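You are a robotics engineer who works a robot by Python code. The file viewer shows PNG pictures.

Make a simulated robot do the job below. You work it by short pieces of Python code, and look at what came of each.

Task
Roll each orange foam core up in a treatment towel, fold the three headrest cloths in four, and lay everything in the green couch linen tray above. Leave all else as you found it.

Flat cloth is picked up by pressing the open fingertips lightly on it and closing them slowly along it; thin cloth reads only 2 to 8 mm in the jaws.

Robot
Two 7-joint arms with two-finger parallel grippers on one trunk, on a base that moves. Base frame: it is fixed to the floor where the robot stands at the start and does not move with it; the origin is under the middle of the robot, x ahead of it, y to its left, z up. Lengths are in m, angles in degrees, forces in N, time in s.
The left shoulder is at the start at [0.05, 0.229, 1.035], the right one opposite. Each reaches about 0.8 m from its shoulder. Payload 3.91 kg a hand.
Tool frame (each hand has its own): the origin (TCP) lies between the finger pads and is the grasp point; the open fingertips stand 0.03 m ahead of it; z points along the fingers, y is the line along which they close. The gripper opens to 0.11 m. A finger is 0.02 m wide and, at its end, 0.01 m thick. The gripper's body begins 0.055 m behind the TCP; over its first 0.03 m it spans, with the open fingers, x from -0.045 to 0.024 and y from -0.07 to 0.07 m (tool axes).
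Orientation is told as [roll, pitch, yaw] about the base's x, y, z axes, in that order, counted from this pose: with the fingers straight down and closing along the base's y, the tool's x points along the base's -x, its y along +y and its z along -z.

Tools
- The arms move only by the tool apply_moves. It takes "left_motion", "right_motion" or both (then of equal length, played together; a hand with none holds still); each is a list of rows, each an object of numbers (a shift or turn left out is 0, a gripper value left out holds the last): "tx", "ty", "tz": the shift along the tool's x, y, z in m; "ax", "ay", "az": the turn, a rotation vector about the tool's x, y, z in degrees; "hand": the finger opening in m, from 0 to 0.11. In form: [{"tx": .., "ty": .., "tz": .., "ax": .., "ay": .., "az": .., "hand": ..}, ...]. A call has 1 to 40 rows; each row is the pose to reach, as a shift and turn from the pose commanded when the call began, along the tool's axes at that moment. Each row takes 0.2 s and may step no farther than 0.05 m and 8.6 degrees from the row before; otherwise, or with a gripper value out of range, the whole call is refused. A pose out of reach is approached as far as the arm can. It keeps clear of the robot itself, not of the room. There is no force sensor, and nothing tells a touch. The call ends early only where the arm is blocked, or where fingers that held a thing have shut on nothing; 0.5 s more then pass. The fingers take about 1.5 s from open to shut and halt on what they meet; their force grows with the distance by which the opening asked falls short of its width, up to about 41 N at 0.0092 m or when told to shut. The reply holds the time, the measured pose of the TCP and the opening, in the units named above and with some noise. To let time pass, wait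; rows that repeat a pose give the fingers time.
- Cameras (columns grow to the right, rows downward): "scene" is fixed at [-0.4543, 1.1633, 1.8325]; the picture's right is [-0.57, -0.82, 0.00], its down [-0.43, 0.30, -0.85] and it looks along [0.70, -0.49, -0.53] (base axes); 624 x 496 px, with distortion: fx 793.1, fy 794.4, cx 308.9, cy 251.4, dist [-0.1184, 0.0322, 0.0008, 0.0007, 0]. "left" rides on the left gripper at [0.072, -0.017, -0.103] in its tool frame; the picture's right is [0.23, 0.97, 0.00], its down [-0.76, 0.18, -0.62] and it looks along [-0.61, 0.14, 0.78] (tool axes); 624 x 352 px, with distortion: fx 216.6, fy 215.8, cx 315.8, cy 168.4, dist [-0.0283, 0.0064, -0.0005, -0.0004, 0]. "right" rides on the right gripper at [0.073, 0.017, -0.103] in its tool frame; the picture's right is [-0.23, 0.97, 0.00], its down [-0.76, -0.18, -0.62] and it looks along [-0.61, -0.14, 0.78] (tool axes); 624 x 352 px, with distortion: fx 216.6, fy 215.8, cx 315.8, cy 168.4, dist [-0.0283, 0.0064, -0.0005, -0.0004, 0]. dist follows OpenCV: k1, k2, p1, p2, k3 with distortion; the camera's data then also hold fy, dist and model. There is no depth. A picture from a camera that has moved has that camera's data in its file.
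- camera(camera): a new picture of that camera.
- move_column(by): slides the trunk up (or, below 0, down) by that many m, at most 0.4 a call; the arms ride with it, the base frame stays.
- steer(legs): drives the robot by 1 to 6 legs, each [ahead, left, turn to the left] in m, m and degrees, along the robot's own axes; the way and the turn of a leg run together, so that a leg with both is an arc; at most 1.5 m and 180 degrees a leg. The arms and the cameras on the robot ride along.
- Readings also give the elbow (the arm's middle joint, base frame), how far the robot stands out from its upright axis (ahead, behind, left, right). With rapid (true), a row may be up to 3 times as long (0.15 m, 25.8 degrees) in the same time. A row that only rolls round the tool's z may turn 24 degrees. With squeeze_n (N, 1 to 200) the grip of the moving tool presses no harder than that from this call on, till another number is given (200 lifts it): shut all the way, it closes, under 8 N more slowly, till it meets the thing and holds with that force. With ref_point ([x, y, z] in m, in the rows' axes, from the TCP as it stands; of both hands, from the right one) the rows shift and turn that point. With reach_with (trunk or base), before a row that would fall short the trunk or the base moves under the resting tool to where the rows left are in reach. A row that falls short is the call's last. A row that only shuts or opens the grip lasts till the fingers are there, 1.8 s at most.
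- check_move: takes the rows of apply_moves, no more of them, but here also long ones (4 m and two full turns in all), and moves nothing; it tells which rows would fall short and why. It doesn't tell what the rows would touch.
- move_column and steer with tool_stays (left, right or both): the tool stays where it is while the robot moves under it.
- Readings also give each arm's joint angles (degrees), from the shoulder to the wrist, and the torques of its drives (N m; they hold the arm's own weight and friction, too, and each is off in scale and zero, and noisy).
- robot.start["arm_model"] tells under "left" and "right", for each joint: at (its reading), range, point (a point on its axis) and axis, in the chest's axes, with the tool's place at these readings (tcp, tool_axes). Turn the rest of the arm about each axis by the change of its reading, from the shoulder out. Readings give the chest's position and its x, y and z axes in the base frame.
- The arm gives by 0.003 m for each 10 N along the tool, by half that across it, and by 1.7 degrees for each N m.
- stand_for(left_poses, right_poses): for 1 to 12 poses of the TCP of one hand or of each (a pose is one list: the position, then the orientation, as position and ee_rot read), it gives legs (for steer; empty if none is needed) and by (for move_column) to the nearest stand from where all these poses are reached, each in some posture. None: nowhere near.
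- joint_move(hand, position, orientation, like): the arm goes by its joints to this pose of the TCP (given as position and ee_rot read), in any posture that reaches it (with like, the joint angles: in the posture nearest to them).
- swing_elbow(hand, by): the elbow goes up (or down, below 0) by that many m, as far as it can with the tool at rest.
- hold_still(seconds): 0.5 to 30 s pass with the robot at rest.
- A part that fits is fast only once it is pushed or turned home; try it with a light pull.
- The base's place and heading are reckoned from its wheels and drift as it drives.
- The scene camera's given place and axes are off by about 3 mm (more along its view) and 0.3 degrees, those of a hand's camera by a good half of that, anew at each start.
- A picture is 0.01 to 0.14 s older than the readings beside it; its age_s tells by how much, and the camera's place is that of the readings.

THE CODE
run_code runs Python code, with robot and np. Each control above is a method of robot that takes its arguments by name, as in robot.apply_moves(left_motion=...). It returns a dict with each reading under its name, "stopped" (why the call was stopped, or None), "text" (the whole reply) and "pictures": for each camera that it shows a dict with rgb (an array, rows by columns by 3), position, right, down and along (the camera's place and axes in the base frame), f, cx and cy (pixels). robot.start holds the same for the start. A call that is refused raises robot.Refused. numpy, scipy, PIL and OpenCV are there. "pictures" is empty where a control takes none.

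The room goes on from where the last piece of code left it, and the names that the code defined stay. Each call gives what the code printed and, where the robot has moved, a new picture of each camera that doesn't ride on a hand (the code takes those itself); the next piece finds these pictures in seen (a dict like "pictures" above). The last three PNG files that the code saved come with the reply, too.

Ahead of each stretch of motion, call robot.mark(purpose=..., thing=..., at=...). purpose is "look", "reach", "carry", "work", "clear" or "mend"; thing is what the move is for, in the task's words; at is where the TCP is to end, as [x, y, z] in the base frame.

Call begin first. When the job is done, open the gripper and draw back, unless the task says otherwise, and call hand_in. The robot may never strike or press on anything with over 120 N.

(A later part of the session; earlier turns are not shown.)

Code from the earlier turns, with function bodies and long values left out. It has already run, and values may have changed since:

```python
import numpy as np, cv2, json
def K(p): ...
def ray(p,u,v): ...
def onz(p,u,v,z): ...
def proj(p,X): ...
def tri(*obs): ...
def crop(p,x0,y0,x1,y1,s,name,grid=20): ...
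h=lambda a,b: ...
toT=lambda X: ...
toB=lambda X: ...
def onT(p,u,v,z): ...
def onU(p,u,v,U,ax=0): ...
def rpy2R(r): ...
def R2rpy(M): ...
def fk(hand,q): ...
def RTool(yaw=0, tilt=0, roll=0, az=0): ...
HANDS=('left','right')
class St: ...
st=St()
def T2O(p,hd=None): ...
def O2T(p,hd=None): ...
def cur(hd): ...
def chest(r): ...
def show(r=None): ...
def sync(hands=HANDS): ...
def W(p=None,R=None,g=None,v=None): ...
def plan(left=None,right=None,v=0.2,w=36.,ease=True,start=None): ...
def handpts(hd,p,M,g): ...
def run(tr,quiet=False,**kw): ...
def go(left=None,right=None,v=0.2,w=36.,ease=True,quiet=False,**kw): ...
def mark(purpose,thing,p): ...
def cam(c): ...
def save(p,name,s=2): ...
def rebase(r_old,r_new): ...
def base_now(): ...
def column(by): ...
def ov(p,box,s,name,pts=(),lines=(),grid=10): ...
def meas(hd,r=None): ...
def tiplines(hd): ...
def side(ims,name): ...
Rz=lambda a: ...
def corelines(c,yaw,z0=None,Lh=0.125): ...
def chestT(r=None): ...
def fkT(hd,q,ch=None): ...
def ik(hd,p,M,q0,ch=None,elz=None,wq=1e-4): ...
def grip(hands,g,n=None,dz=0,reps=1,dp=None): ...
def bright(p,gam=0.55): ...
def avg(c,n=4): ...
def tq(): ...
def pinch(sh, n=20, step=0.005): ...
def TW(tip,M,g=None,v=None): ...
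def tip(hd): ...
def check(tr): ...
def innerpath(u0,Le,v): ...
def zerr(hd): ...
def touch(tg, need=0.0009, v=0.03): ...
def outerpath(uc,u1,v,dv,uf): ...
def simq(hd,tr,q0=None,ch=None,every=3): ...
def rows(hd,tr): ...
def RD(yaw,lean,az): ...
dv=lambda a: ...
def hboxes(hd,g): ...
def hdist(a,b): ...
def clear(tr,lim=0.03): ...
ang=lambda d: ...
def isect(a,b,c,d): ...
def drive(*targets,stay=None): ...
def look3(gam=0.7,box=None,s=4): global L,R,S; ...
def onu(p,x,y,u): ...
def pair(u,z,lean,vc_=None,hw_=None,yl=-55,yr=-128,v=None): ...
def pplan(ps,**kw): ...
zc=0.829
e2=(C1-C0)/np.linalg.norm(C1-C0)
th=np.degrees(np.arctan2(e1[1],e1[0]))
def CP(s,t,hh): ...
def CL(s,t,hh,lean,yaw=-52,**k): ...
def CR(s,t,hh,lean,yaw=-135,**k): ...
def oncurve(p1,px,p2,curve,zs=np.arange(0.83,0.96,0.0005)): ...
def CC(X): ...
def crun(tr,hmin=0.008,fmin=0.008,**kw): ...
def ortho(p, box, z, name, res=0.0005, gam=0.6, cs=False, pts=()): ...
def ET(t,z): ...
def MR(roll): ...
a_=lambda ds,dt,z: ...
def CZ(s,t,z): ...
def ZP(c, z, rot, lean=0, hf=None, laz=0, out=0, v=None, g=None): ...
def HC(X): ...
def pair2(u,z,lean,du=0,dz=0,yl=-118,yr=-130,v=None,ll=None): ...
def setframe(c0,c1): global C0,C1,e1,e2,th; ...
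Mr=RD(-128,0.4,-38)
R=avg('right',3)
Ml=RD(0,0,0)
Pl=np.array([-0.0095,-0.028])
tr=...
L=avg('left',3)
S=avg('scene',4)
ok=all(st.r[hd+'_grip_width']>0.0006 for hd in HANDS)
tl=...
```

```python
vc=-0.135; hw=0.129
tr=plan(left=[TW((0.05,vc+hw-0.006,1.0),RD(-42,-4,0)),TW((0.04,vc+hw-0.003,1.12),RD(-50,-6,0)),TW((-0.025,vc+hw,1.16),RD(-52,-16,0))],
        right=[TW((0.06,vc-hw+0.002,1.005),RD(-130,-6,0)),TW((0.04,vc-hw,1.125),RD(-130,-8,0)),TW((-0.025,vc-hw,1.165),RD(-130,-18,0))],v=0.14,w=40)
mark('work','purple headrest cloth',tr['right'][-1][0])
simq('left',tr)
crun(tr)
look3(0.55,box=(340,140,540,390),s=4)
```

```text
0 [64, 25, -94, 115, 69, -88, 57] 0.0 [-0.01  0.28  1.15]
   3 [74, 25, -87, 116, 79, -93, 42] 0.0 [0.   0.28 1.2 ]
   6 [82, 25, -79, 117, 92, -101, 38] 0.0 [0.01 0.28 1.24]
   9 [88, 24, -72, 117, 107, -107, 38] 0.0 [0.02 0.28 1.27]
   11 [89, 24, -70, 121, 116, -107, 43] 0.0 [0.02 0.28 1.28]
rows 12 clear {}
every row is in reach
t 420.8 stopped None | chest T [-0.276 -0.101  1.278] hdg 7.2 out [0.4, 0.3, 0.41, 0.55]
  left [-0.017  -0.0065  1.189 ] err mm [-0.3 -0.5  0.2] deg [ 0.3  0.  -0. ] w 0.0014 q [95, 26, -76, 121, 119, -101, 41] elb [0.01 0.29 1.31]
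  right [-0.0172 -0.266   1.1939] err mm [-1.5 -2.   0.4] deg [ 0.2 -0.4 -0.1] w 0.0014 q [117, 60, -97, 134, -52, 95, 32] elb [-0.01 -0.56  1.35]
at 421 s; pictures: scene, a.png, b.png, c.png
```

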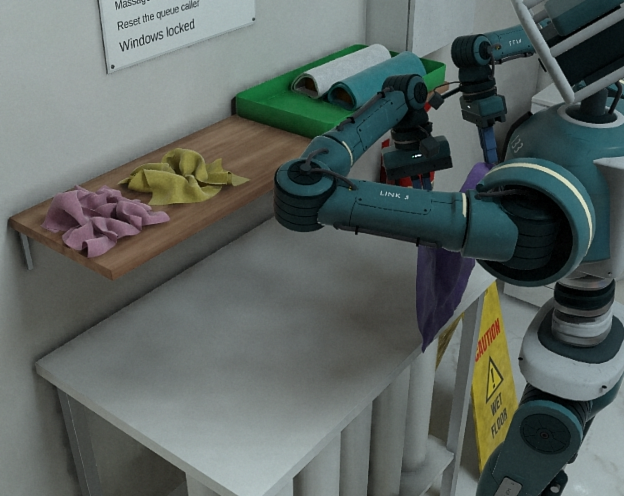

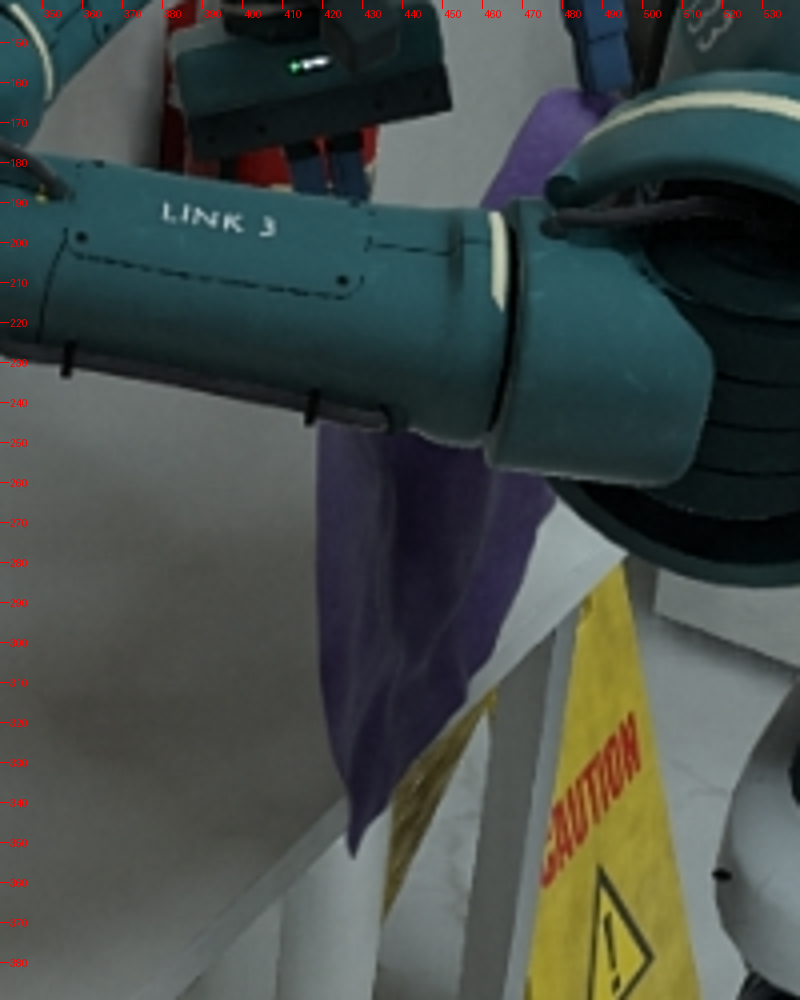

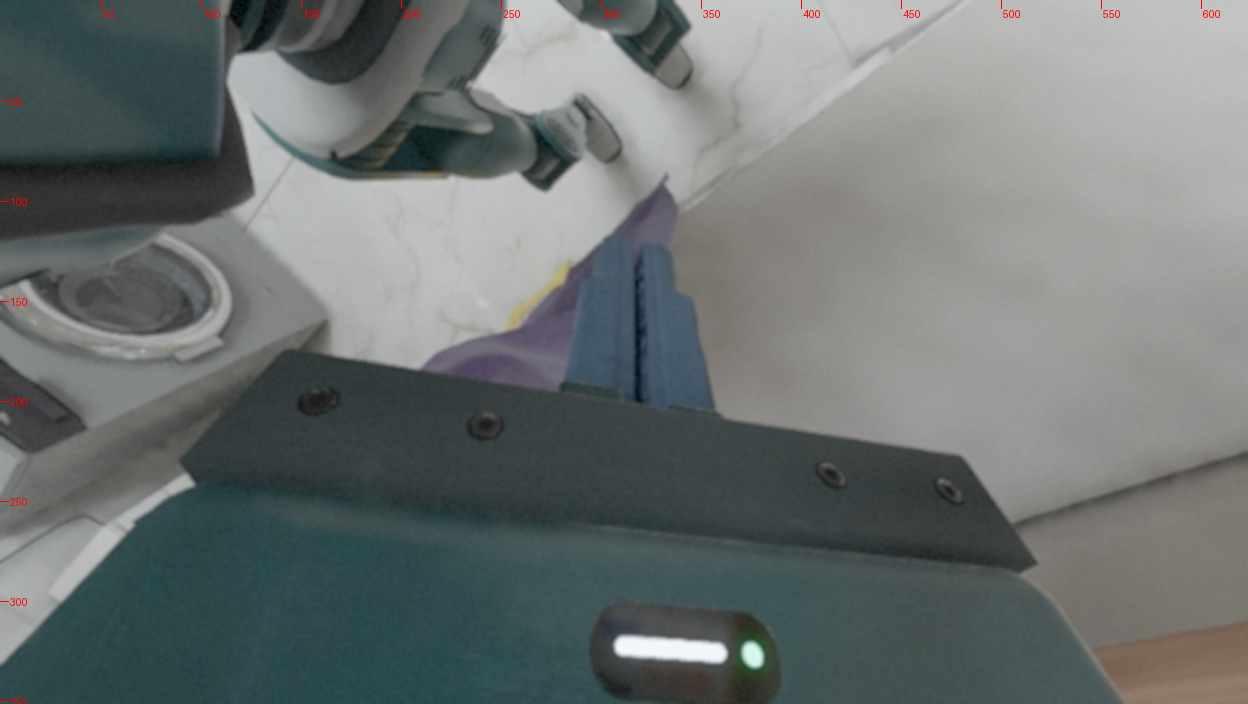

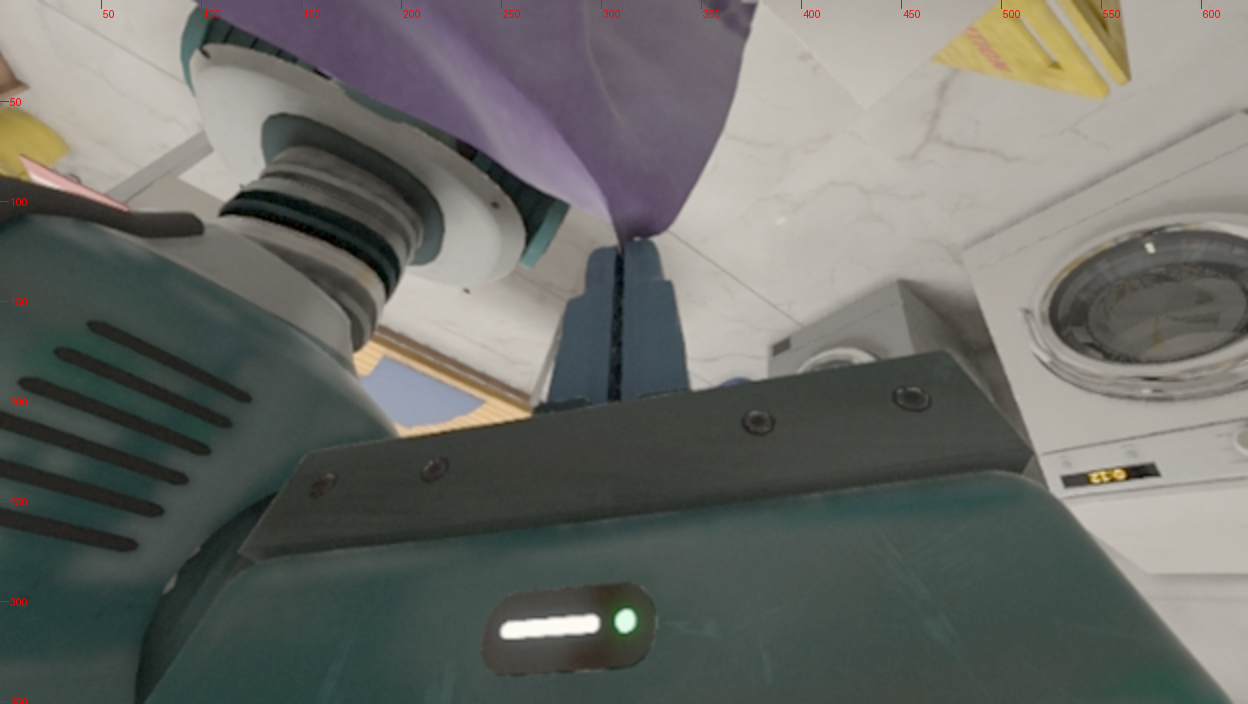

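```python
hw=0.131; vc=-0.125
tr=pplan([pair2(-0.052,1.135,-27,0,0.004,yl=-52,ll=-22,v=0.07),pair2(-0.048,1.05,-26,0,0.004,yl=-52,ll=-22),pair2(0.0,0.985,-14,yl=-52),pair2(0.10,0.945,2,yl=-52),pair2(0.275,0.93,26,yl=-52)],v=0.13,w=25)
mark('work','purple headrest cloth',tr['right'][-1][0])
crun(tr)
look3(box=(250,200,500,420),s=4)
```

```text
rows 21 clear {('left', 'body', 'shelf'): (0.0256, 20), ('right', 'cam', 'shelf'): (0.0134, 20)}
every row is in reach
t 425.7 stopped None | chest T [-0.276 -0.101  1.276] hdg 7.2 out [0.58, 0.3, 0.38, 0.5]
  left [0.262  0.0059 0.9566] err mm [ 0.1 -0.1 -0.4] deg [ 0.   0.1 -0.1] w 0.0014 q [76, 19, -98, 85, 53, -66, 17] elb [0.02 0.25 1.2 ]
  right [ 0.2615 -0.257   0.9579] err mm [-0.3 -1.   0.9] deg [ 0.2 -0.  -0.1] w 0.0014 q [89, 44, -117, 100, -125, 55, 30] elb [ 0.06 -0.49  1.26]
at 426 s; pictures: scene, a.png, b.png, c.png
```

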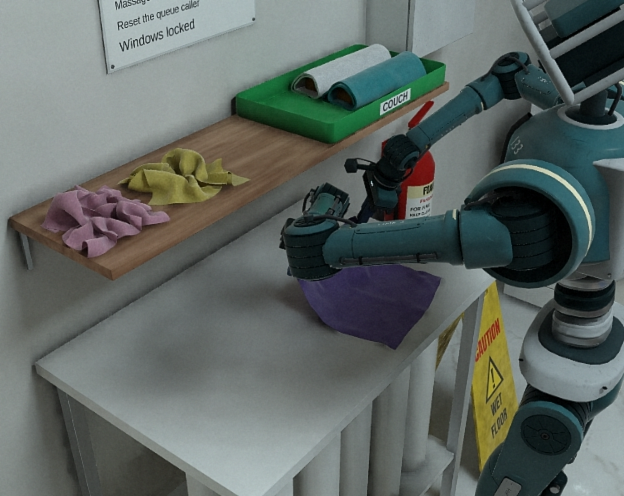

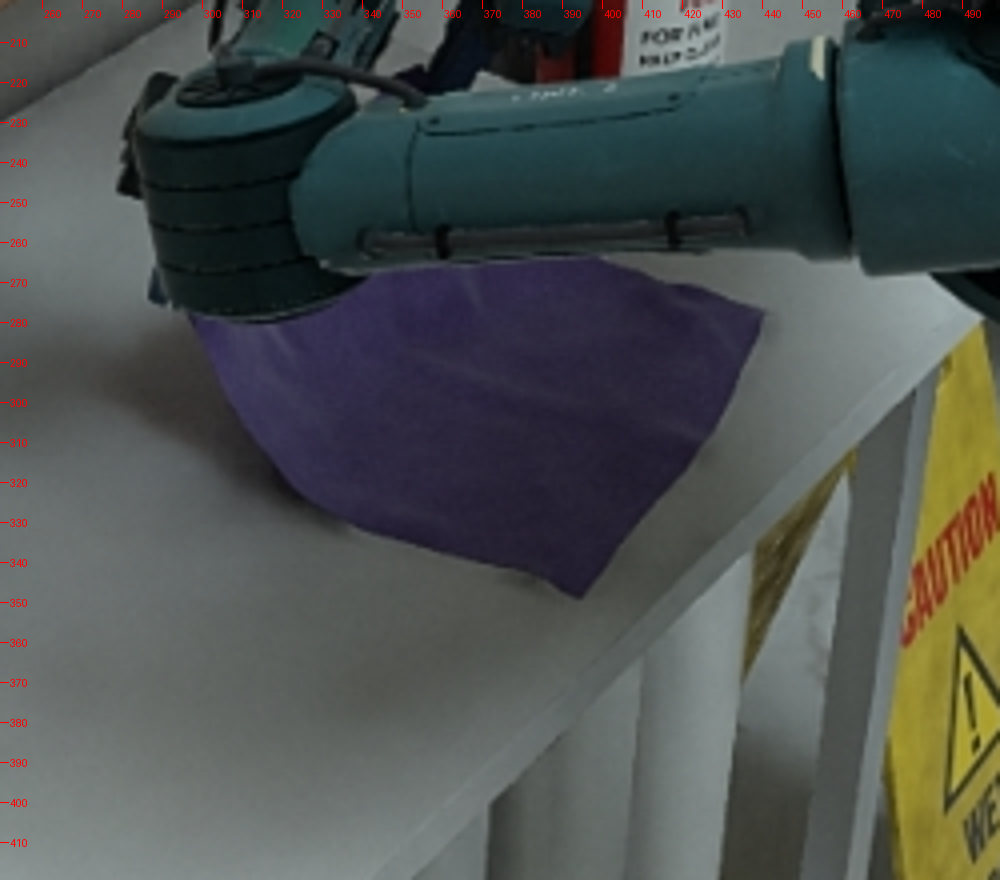

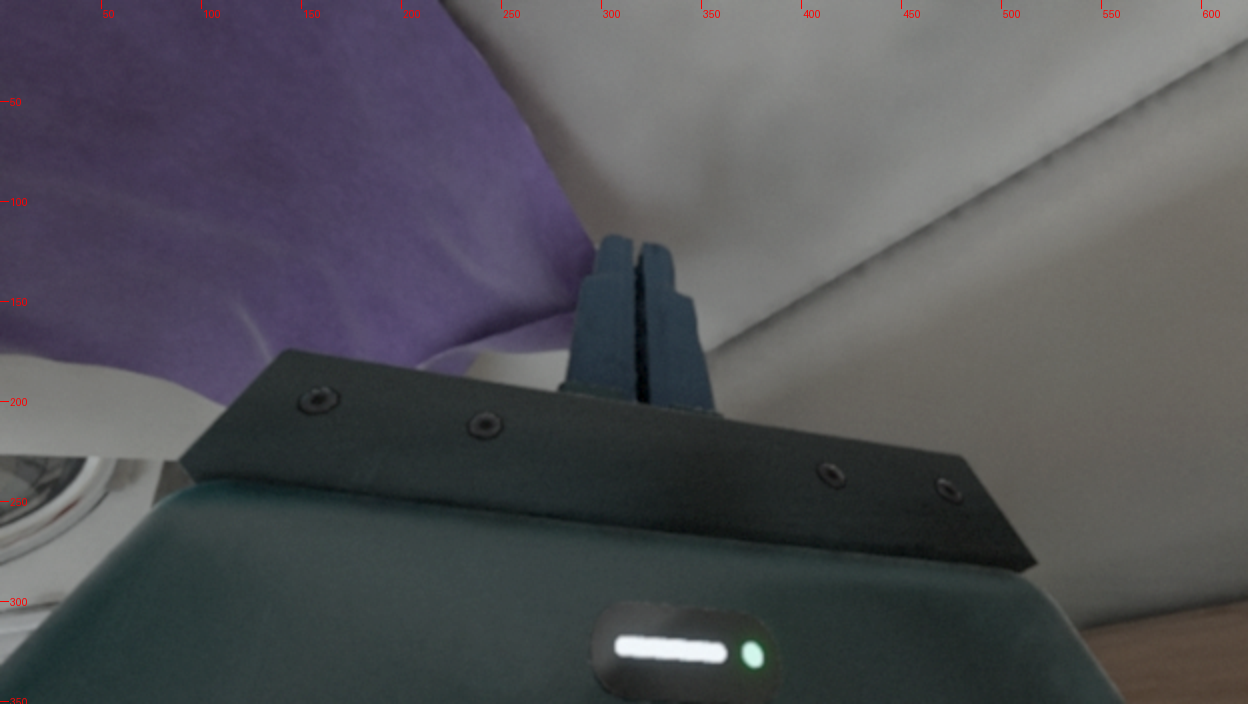

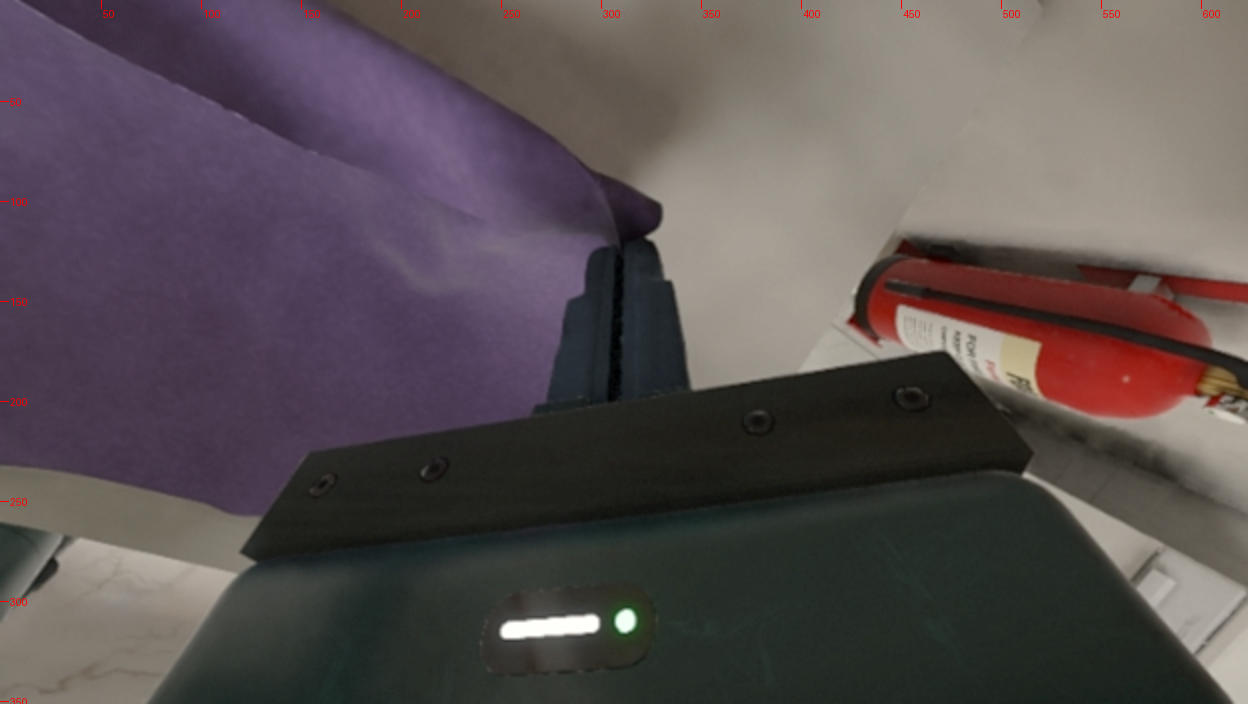

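```python
setframe(onz(S,394.5,349,zc),onz(S,440.3,277.5,zc+0.001))
for px in [(404,335),(412,325),(422,315),(431,300),(381,342),(350,334.5),(335,329),(422,270.5),(400,264)]: print(px,onz(S,*px,zc).round(3),CC(onz(S,*px,zc)))
for hd in HANDS: print(hd,CC(tip(hd)))
ov(bright(S,0.5),(385,255,450,325),12,'a.png')
```

```text
frame [ 0.03  -0.025] [ 0.085 -0.307] 0.287 11.1
(404, 335) [ 0.039 -0.076  0.829] [-0.001  0.051  0.   ]
(412, 325) [ 0.044 -0.115  0.829] [-0.004  0.091  0.   ]
(422, 315) [ 0.045 -0.159  0.829] [-0.011  0.134  0.   ]
(431, 300) [ 0.058 -0.218  0.829] [-0.01   0.195  0.   ]
(381, 342) [ 0.064 -0.028  0.829] [0.033 0.009 0.   ]
(350, 334.5) [ 0.128 -0.01   0.829] [0.1   0.004 0.   ]
(335, 329) [ 0.164 -0.006  0.829] [0.135 0.007 0.   ]
(422, 270.5) [ 0.134 -0.309  0.829] [0.048 0.298 0.   ]
(400, 264) [ 0.19  -0.301  0.829] [0.104 0.301 0.   ]
left [0.246 0.016 0.101]
right [0.196 0.273 0.101]
at 426 s; pictures: a.png
```

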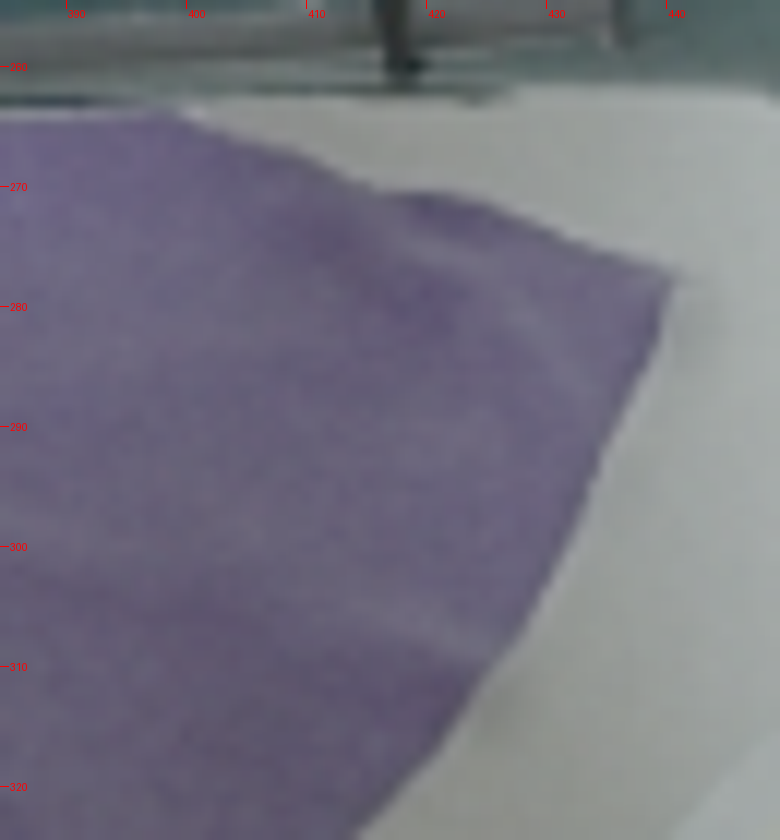

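```python
setframe((0.03,-0.025),np.array([0.03,-0.025])+0.296*np.array(dv(8-90))[:2])
tr=plan(left=[CL(0.17,0.009,0.125,8),CL(0.095,0.008,0.105,-6),CL(0.05,0.008,0.06,-10),CL(0.03,0.008,0.022,-8)],
        right=[CR(0.155,0.272,0.11,8),CR(0.10,0.273,0.095,-4),CR(0.062,0.274,0.058,-10),CR(0.042,0.274,0.026,-10)],v=0.09,w=25)
mark('work','purple headrest cloth',tr['right'][-1][0])
crun(tr)
look3(0.5,box=(300,230,470,400),s=6)
```

```text
frame [ 0.03  -0.025] [ 0.071 -0.318] 0.296 8.0
rows 15 clear {('left', 'body', 'shelf'): (0.0191, 1), ('left', 'tip', 'table'): (0.02, 14), ('right', 'cam', 'shelf'): (0.0101, 1), ('right', 'tip', 'table'): (0.0235, 14)}
every row is in reach
t 429.4 stopped None | chest T [-0.276 -0.101  1.278] hdg 7.2 out [0.48, 0.3, 0.37, 0.52]
  left [ 0.0653 -0.0281  0.8803] err mm [ 0.3  0.  -0.4] deg [-0.1 -0.1 -0.1] w 0.0014 q [64, 20, -99, 97, 71, -78, 29] elb [-0.    0.25  1.15]
  right [ 0.1149 -0.2907  0.8845] err mm [ 0.  -0.9 -0. ] deg [ 0.3 -0.1 -0. ] w 0.0014 q [82, 47, -120, 101, -94, 62, 9] elb [ 0.05 -0.51  1.24]
at 429 s; pictures: scene, a.png, b.png, c.png
```

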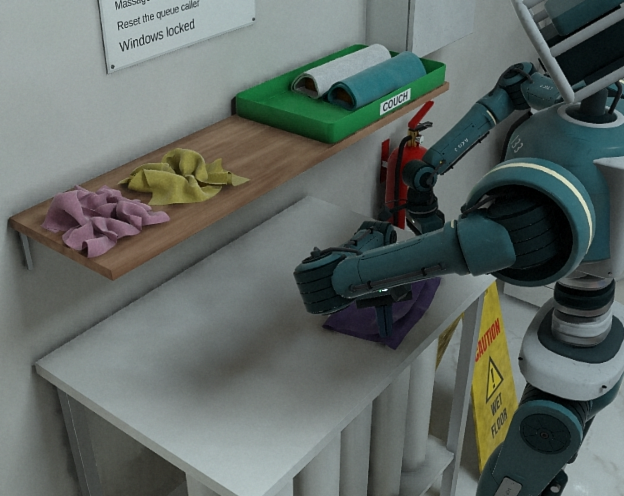

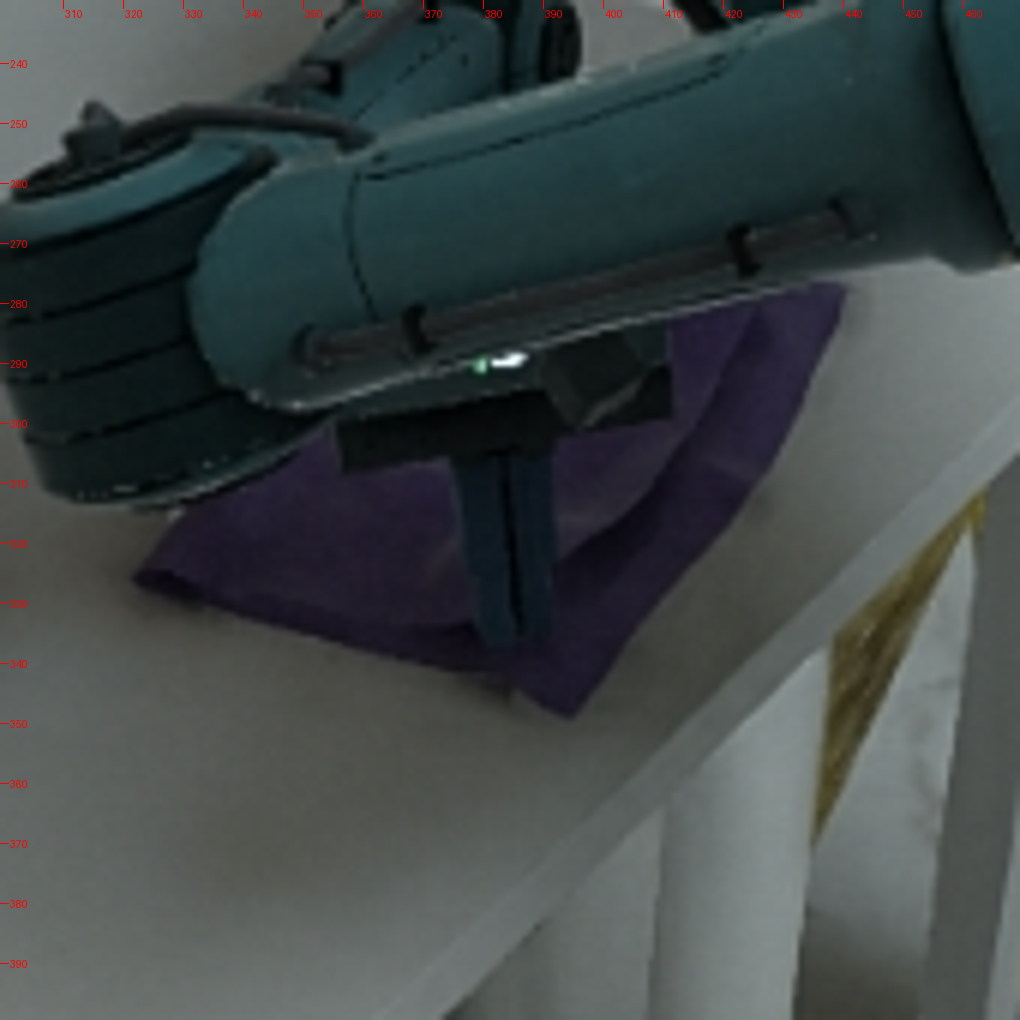

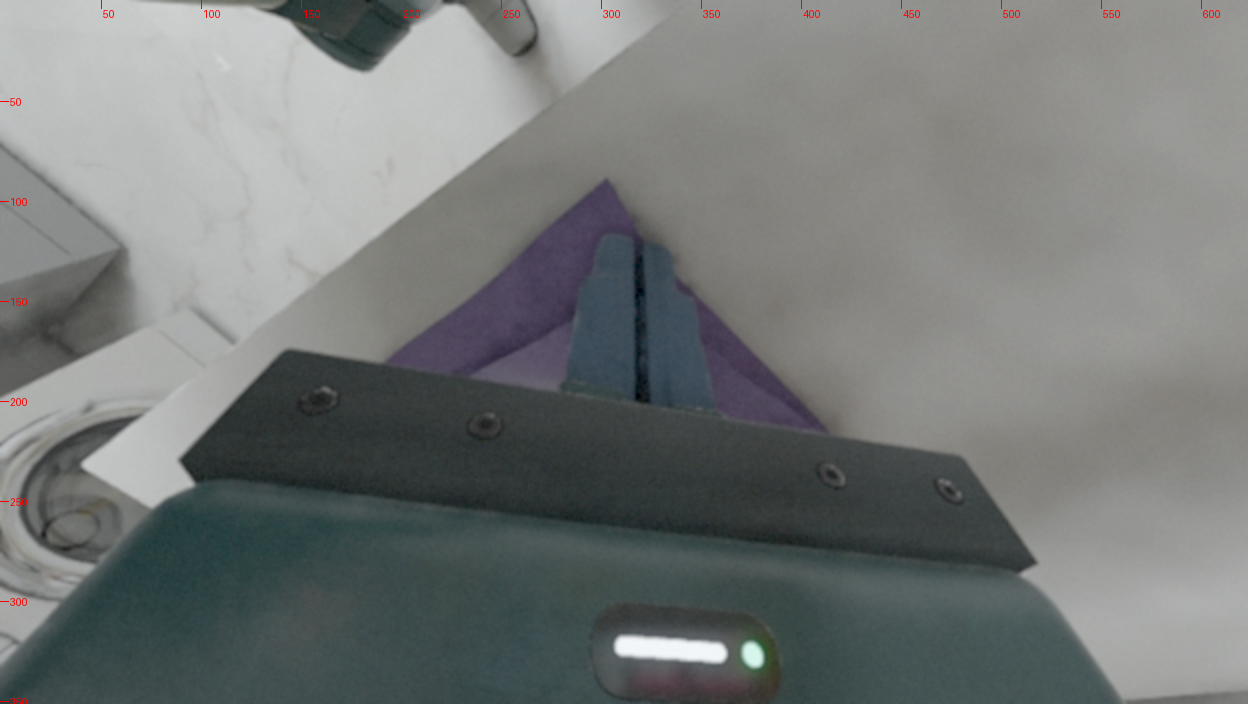

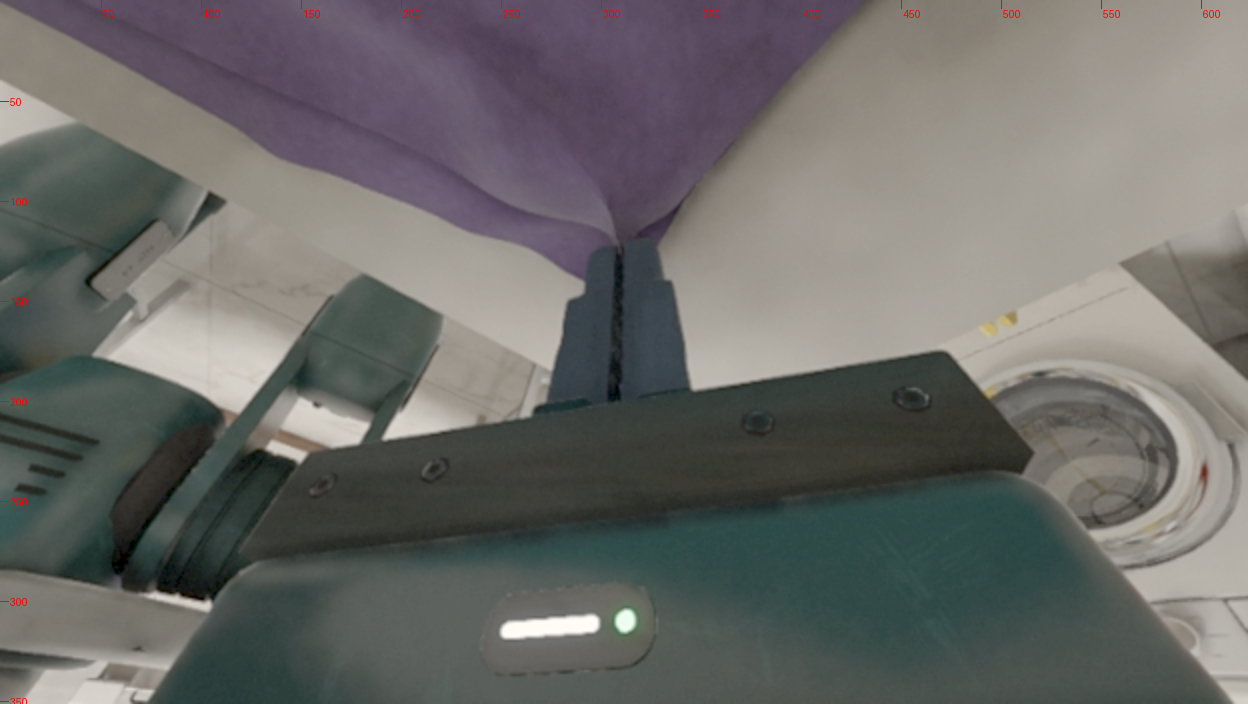

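```python
cv=[(50,0),(100,27),(150,50),(200,72),(235,95),(260,107),(300,115)]
for px in [(402,317),(409,310),(415,301),(422,289)]:
    X,d=oncurve(S,px,R,cv,zs=np.arange(0.825,0.88,0.0005)); print(px,CC(X),round(d,1))
print('B edge',[CC(onz(S,*px,zc)).tolist() for px in [(404,336),(412,325),(422,314),(431,300)]],[CC(onz(R,*px,zc)).tolist() for px in [(60,34),(110,60),(140,80),(200,100)]])
print('fold',[CC(onz(S,*px,zc+0.004)).tolist() for px in [(321.5,326),(330,315),(352,302)]])
```

```text
(402, 317) [0.03  0.104 0.002] 18.0
(409, 310) [0.023 0.125 0.009] 0.2
(415, 301) [0.026 0.163 0.008] 0.3
(422, 289) [0.029 0.209 0.011] 0.3
B edge [[0.0, 0.049, 0.0], [0.001, 0.091, 0.0], [-0.002, 0.138, 0.0], [0.001, 0.195, 0.0]] [[-0.005, 0.098, 0.0], [-0.006, 0.128, 0.0], [-0.011, 0.148, 0.0], [-0.001, 0.191, 0.0]]
fold [[0.162, -0.01, 0.004], [0.165, 0.033, 0.004], [0.146, 0.098, 0.004]]
at 429 s; pictures: none, as the robot has not moved
```

```python
tr=plan(left=[CL(0.021,0.005,0.004,-4)],right=[CR(0.035,0.276,0.007,-6)],v=0.04,w=25)
crun(tr,quiet=True)
Ml=RD(th,0,0); Mr=RD(th-180,0.4,th-90)
mark('reach','purple headrest cloth',CP(0.15,0.148,0.08))
tr=plan(left=[CL(0.021,0.005,0.005,-4,g=0.018),CL(0.018,0.002,0.04,-2,yaw=-48,g=0.028),CL(0.005,0.045,0.06,0,yaw=-22,g=0.04),TW(CP(0.004,0.135,0.04),Ml,g=0.048)],
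        right=[CR(0.035,0.276,0.008,-6,g=0.018),CR(0.04,0.276,0.048,-3,yaw=-140,g=0.028),CR(0.115,0.235,0.065,0,yaw=-165,g=0.04),TW(CP(0.152,0.148,0.05),Mr,g=0.052)],v=0.14,w=45)
crun(tr)
S=avg('scene',3);R=avg('right',4);L=avg('left',4)
ortho(R,(0.0,0.26,-0.34,0.03),zc+0.004,'a.png',res=0.0004,gam=0.5);ortho(L,(0.0,0.22,-0.34,0.03),zc+0.001,'b.png',res=0.0004,gam=0.45)
```

```text
rows 4 clear {('left', 'tip', 'table'): (0.003, 3), ('right', 'tip', 'table'): (0.0055, 3)}
every row is in reach
rows 11 clear {('left', 'tip', 'table'): (0.003, 0), ('right', 'tip', 'table'): (0.0054, 0), 'hands': (0.0438, 7)}
every row is in reach
t 433.5 stopped None | chest T [-0.276 -0.101  1.278] hdg 7.2 out [0.58, 0.3, 0.3, 0.41]
  left [ 0.0527 -0.1574  0.8991] err mm [-0.1  0.7  0.1] deg [-0.1  0.1 -0.1] w 0.0479 q [58, -1, -93, 89, 58, -87, 93] elb [0.01 0.14 1.11]
  right [ 0.201  -0.1506  0.9097] err mm [-0.1 -0.4  0.7] deg [ 0.  -0.1 -0.1] w 0.0508 q [82, 24, -112, 83, -95, 65, 61] elb [ 0.1  -0.39  1.23]
at 434 s; pictures: scene, a.png, b.png
```

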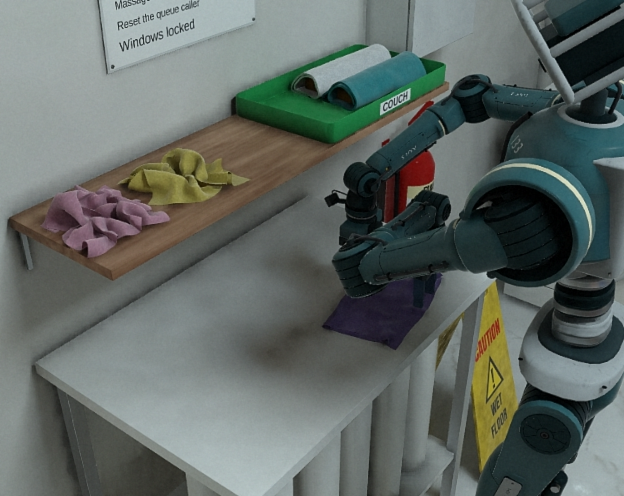

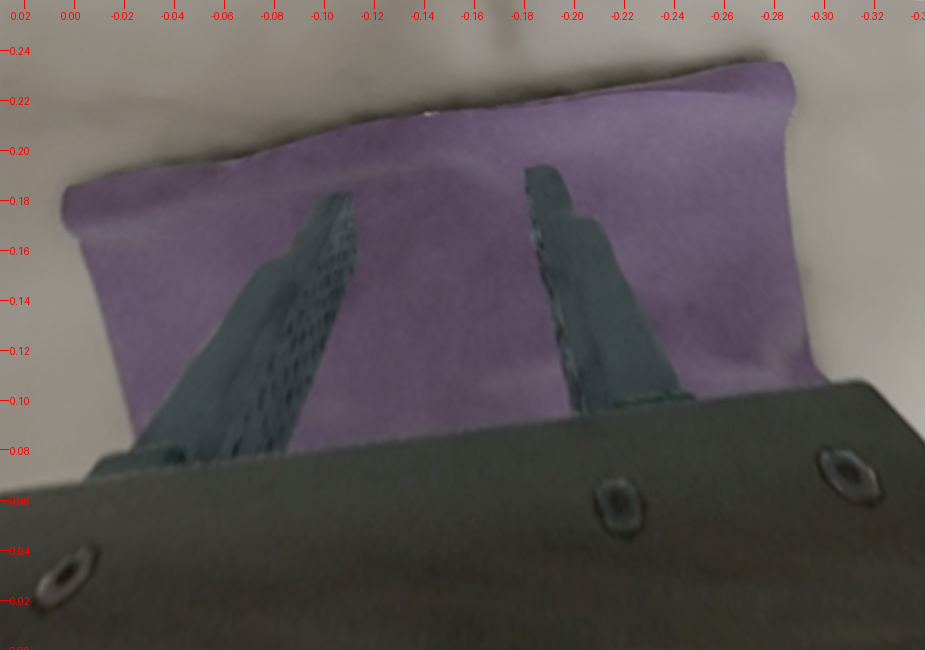

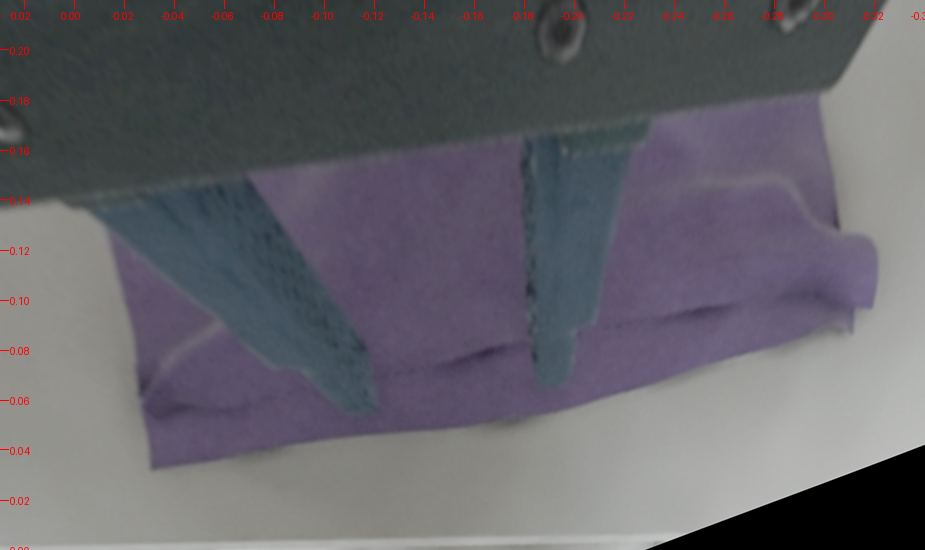

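```python
Pl=np.array([0.0645,-0.171]); Pr=np.array([0.201,-0.144]); Ml=RD(9,0,0); Mr=RD(9-180,0.5,9-90)
mark('reach','purple headrest cloth',np.r_[Pr,0.855])
tr=plan(left=[TW(np.r_[Pl,0.84],Ml,g=0.05,v=0.06),TW(np.r_[Pl,0.822],Ml,v=0.03)],right=[TW(np.r_[Pr,0.84],Mr,g=0.052,v=0.06),TW(np.r_[Pr,0.8205],Mr,v=0.03)])
crun(tr,quiet=True)
print('press',{hd:(round(zerr(hd)*1000,1),meas(hd)[0].round(4)) for hd in HANDS})
pinch({'left':np.r_[e2*0.006,0],'right':np.r_[e2*0.0135,0]},n=20,step=0.005)
look3(0.5,box=(310,240,460,370),s=7)
```

```text
rows 8 clear {('left', 'tip', 'table'): (-0.007, 7), ('left', 'fing', 'table'): (0.023, 7), ('right', 'tip', 'table'): (-0.0088, 7), ('right', 'fing', 'table'): (0.0211, 7), 'hands': (0.049, 3)}
every row is in reach
press {'left': (np.float64(3.9), array([ 0.0641, -0.1714,  0.8559])), 'right': (np.float64(4.8), array([ 0.2017, -0.1444,  0.8553]))}
t 438.4 stopped None | chest T [-0.277 -0.101  1.278] hdg 7.2 out [0.58, 0.3, 0.3, 0.4]
  left [ 0.0651 -0.1772  0.8559] err mm [-0.2 -0.2  3.9] deg [ 0.1 -0.3 -0.2] w 0.0022 q [55, -6, -96, 77, 56, -81, 89] elb [-0.    0.11  1.1 ]
  right [ 0.2027 -0.1557  0.8554] err mm [-0.1  1.4  4.9] deg [ 0.4 -0.4  0. ] w 0.004 q [76, 22, -113, 76, -98, 59, 58] elb [ 0.1  -0.38  1.2 ]
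at 439 s; pictures: scene, a.png, b.png, c.png
```

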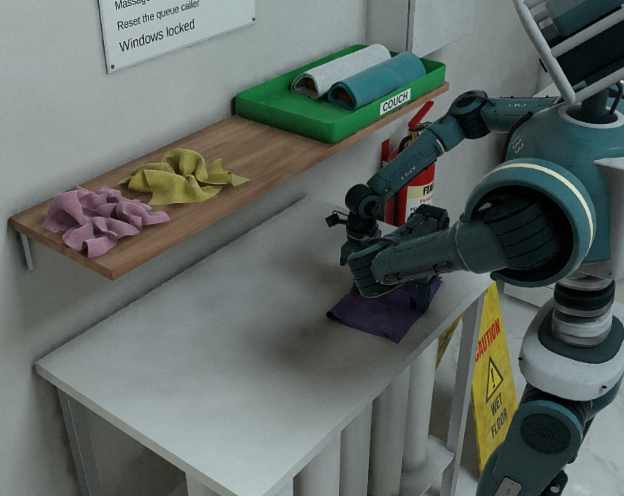

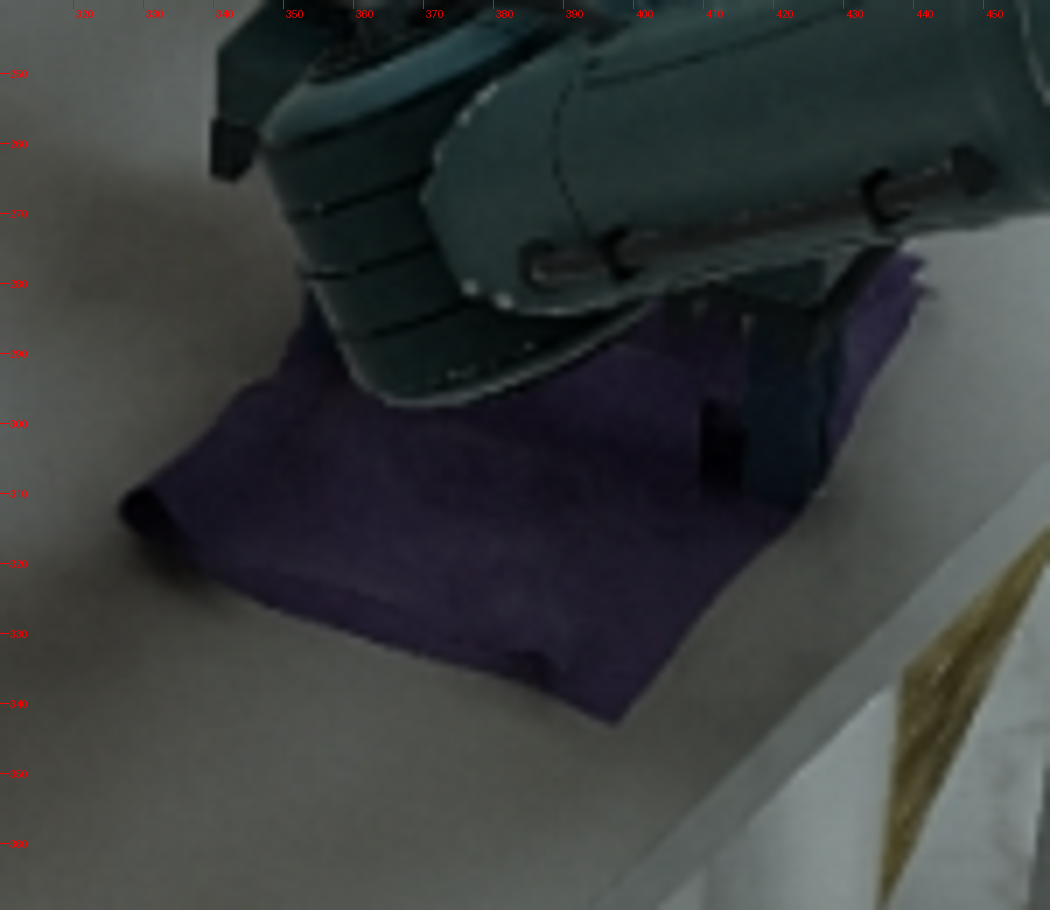

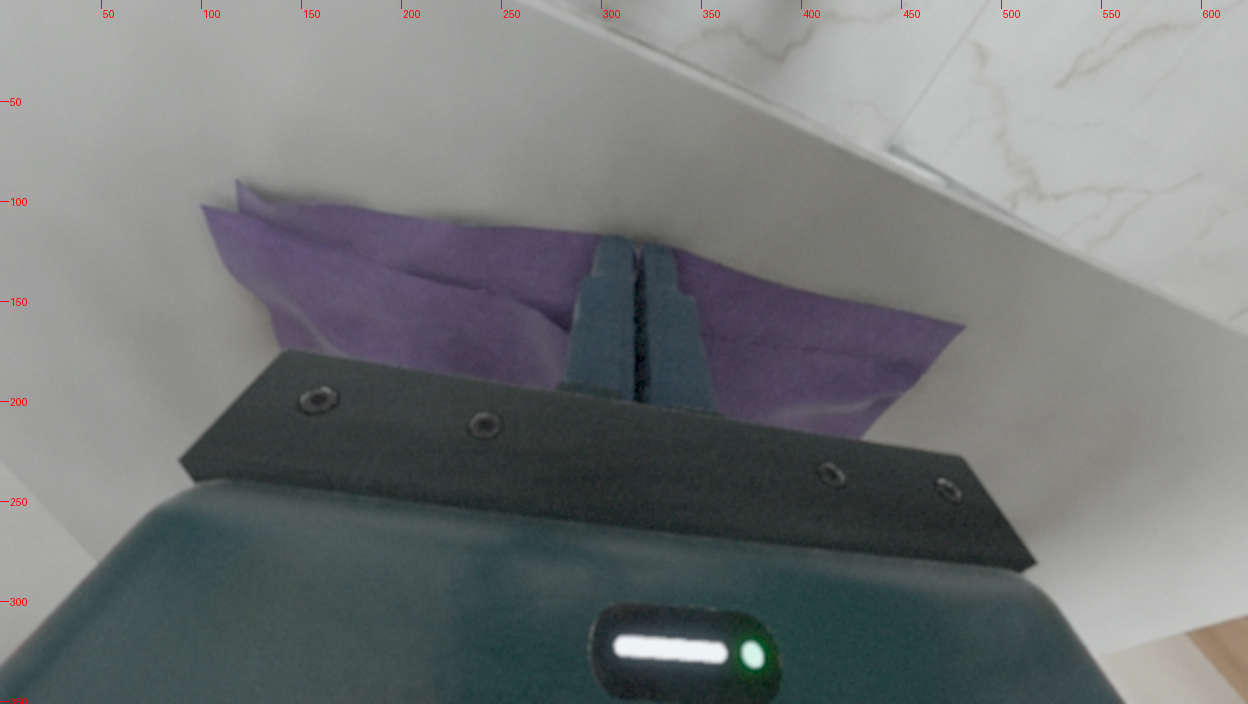

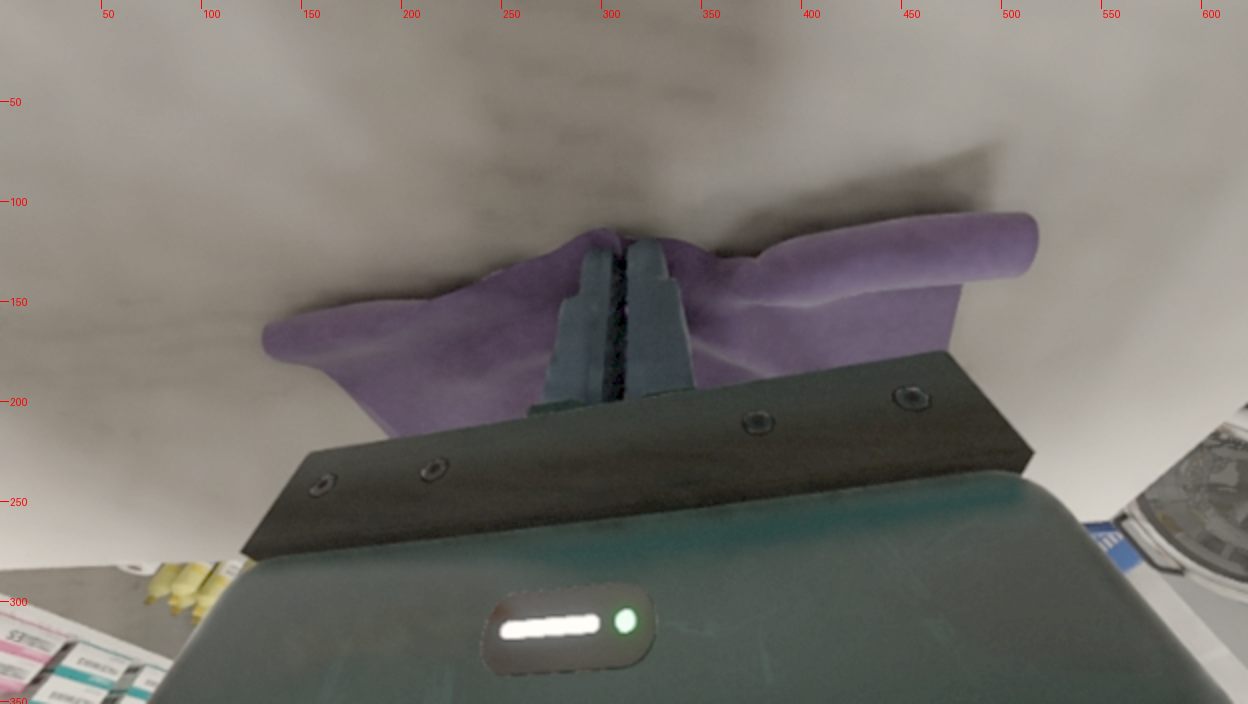

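```python
tl,trr=tip('left'),tip('right'); th=9
ctr=(tl+trr)[:2]/2; half=np.linalg.norm((trr-tl)[:2])/2; az0=ang((trr-tl)[:2]); print(ctr,half,az0)
tr=pplan([ZP(ctr,0.84,0,v=0.04),ZP(ctr+[-0.005,0],0.90,0,v=0.08),ZP(ctr+[-0.025,0],0.96,-4),ZP(ctr+[-0.03,0],1.02,-25)],v=0.1,w=30)
mark('work','purple headrest cloth',tr['right'][-1][0])
crun(tr)
look3(0.5,box=(320,180,470,330),s=7)
```

```text
[ 0.1341 -0.1672] 0.06946473629903056 8.099023424318457
rows 14 clear {('left', 'tip', 'table'): (-0.0046, 0), ('left', 'fing', 'table'): (0.0254, 0), ('right', 'tip', 'table'): (-0.0058, 0), ('right', 'fing', 'table'): (0.0242, 0), ('right', 'cam', 'shelf'): (0.0162, 9), 'hands': (0.045, 11)}
every row is in reach
t 441.8 stopped None | chest T [-0.276 -0.101  1.278] hdg 7.2 out [0.53, 0.3, 0.3, 0.47]
  left [ 0.0375 -0.1475  1.0495] err mm [-0.2 -0.5 -0.5] deg [0.2 0.  0.1] w 0.0022 q [74, 0, -84, 104, 76, -100, 79] elb [0.04 0.15 1.19]
  right [ 0.1698 -0.1888  1.051 ] err mm [-0.8 -1.4  1. ] deg [ 0.2 -0.3 -0.3] w 0.0018 q [98, 38, -107, 104, -87, 77, 89] elb [ 0.08 -0.46  1.31]
at 442 s; pictures: scene, a.png, b.png, c.png
```

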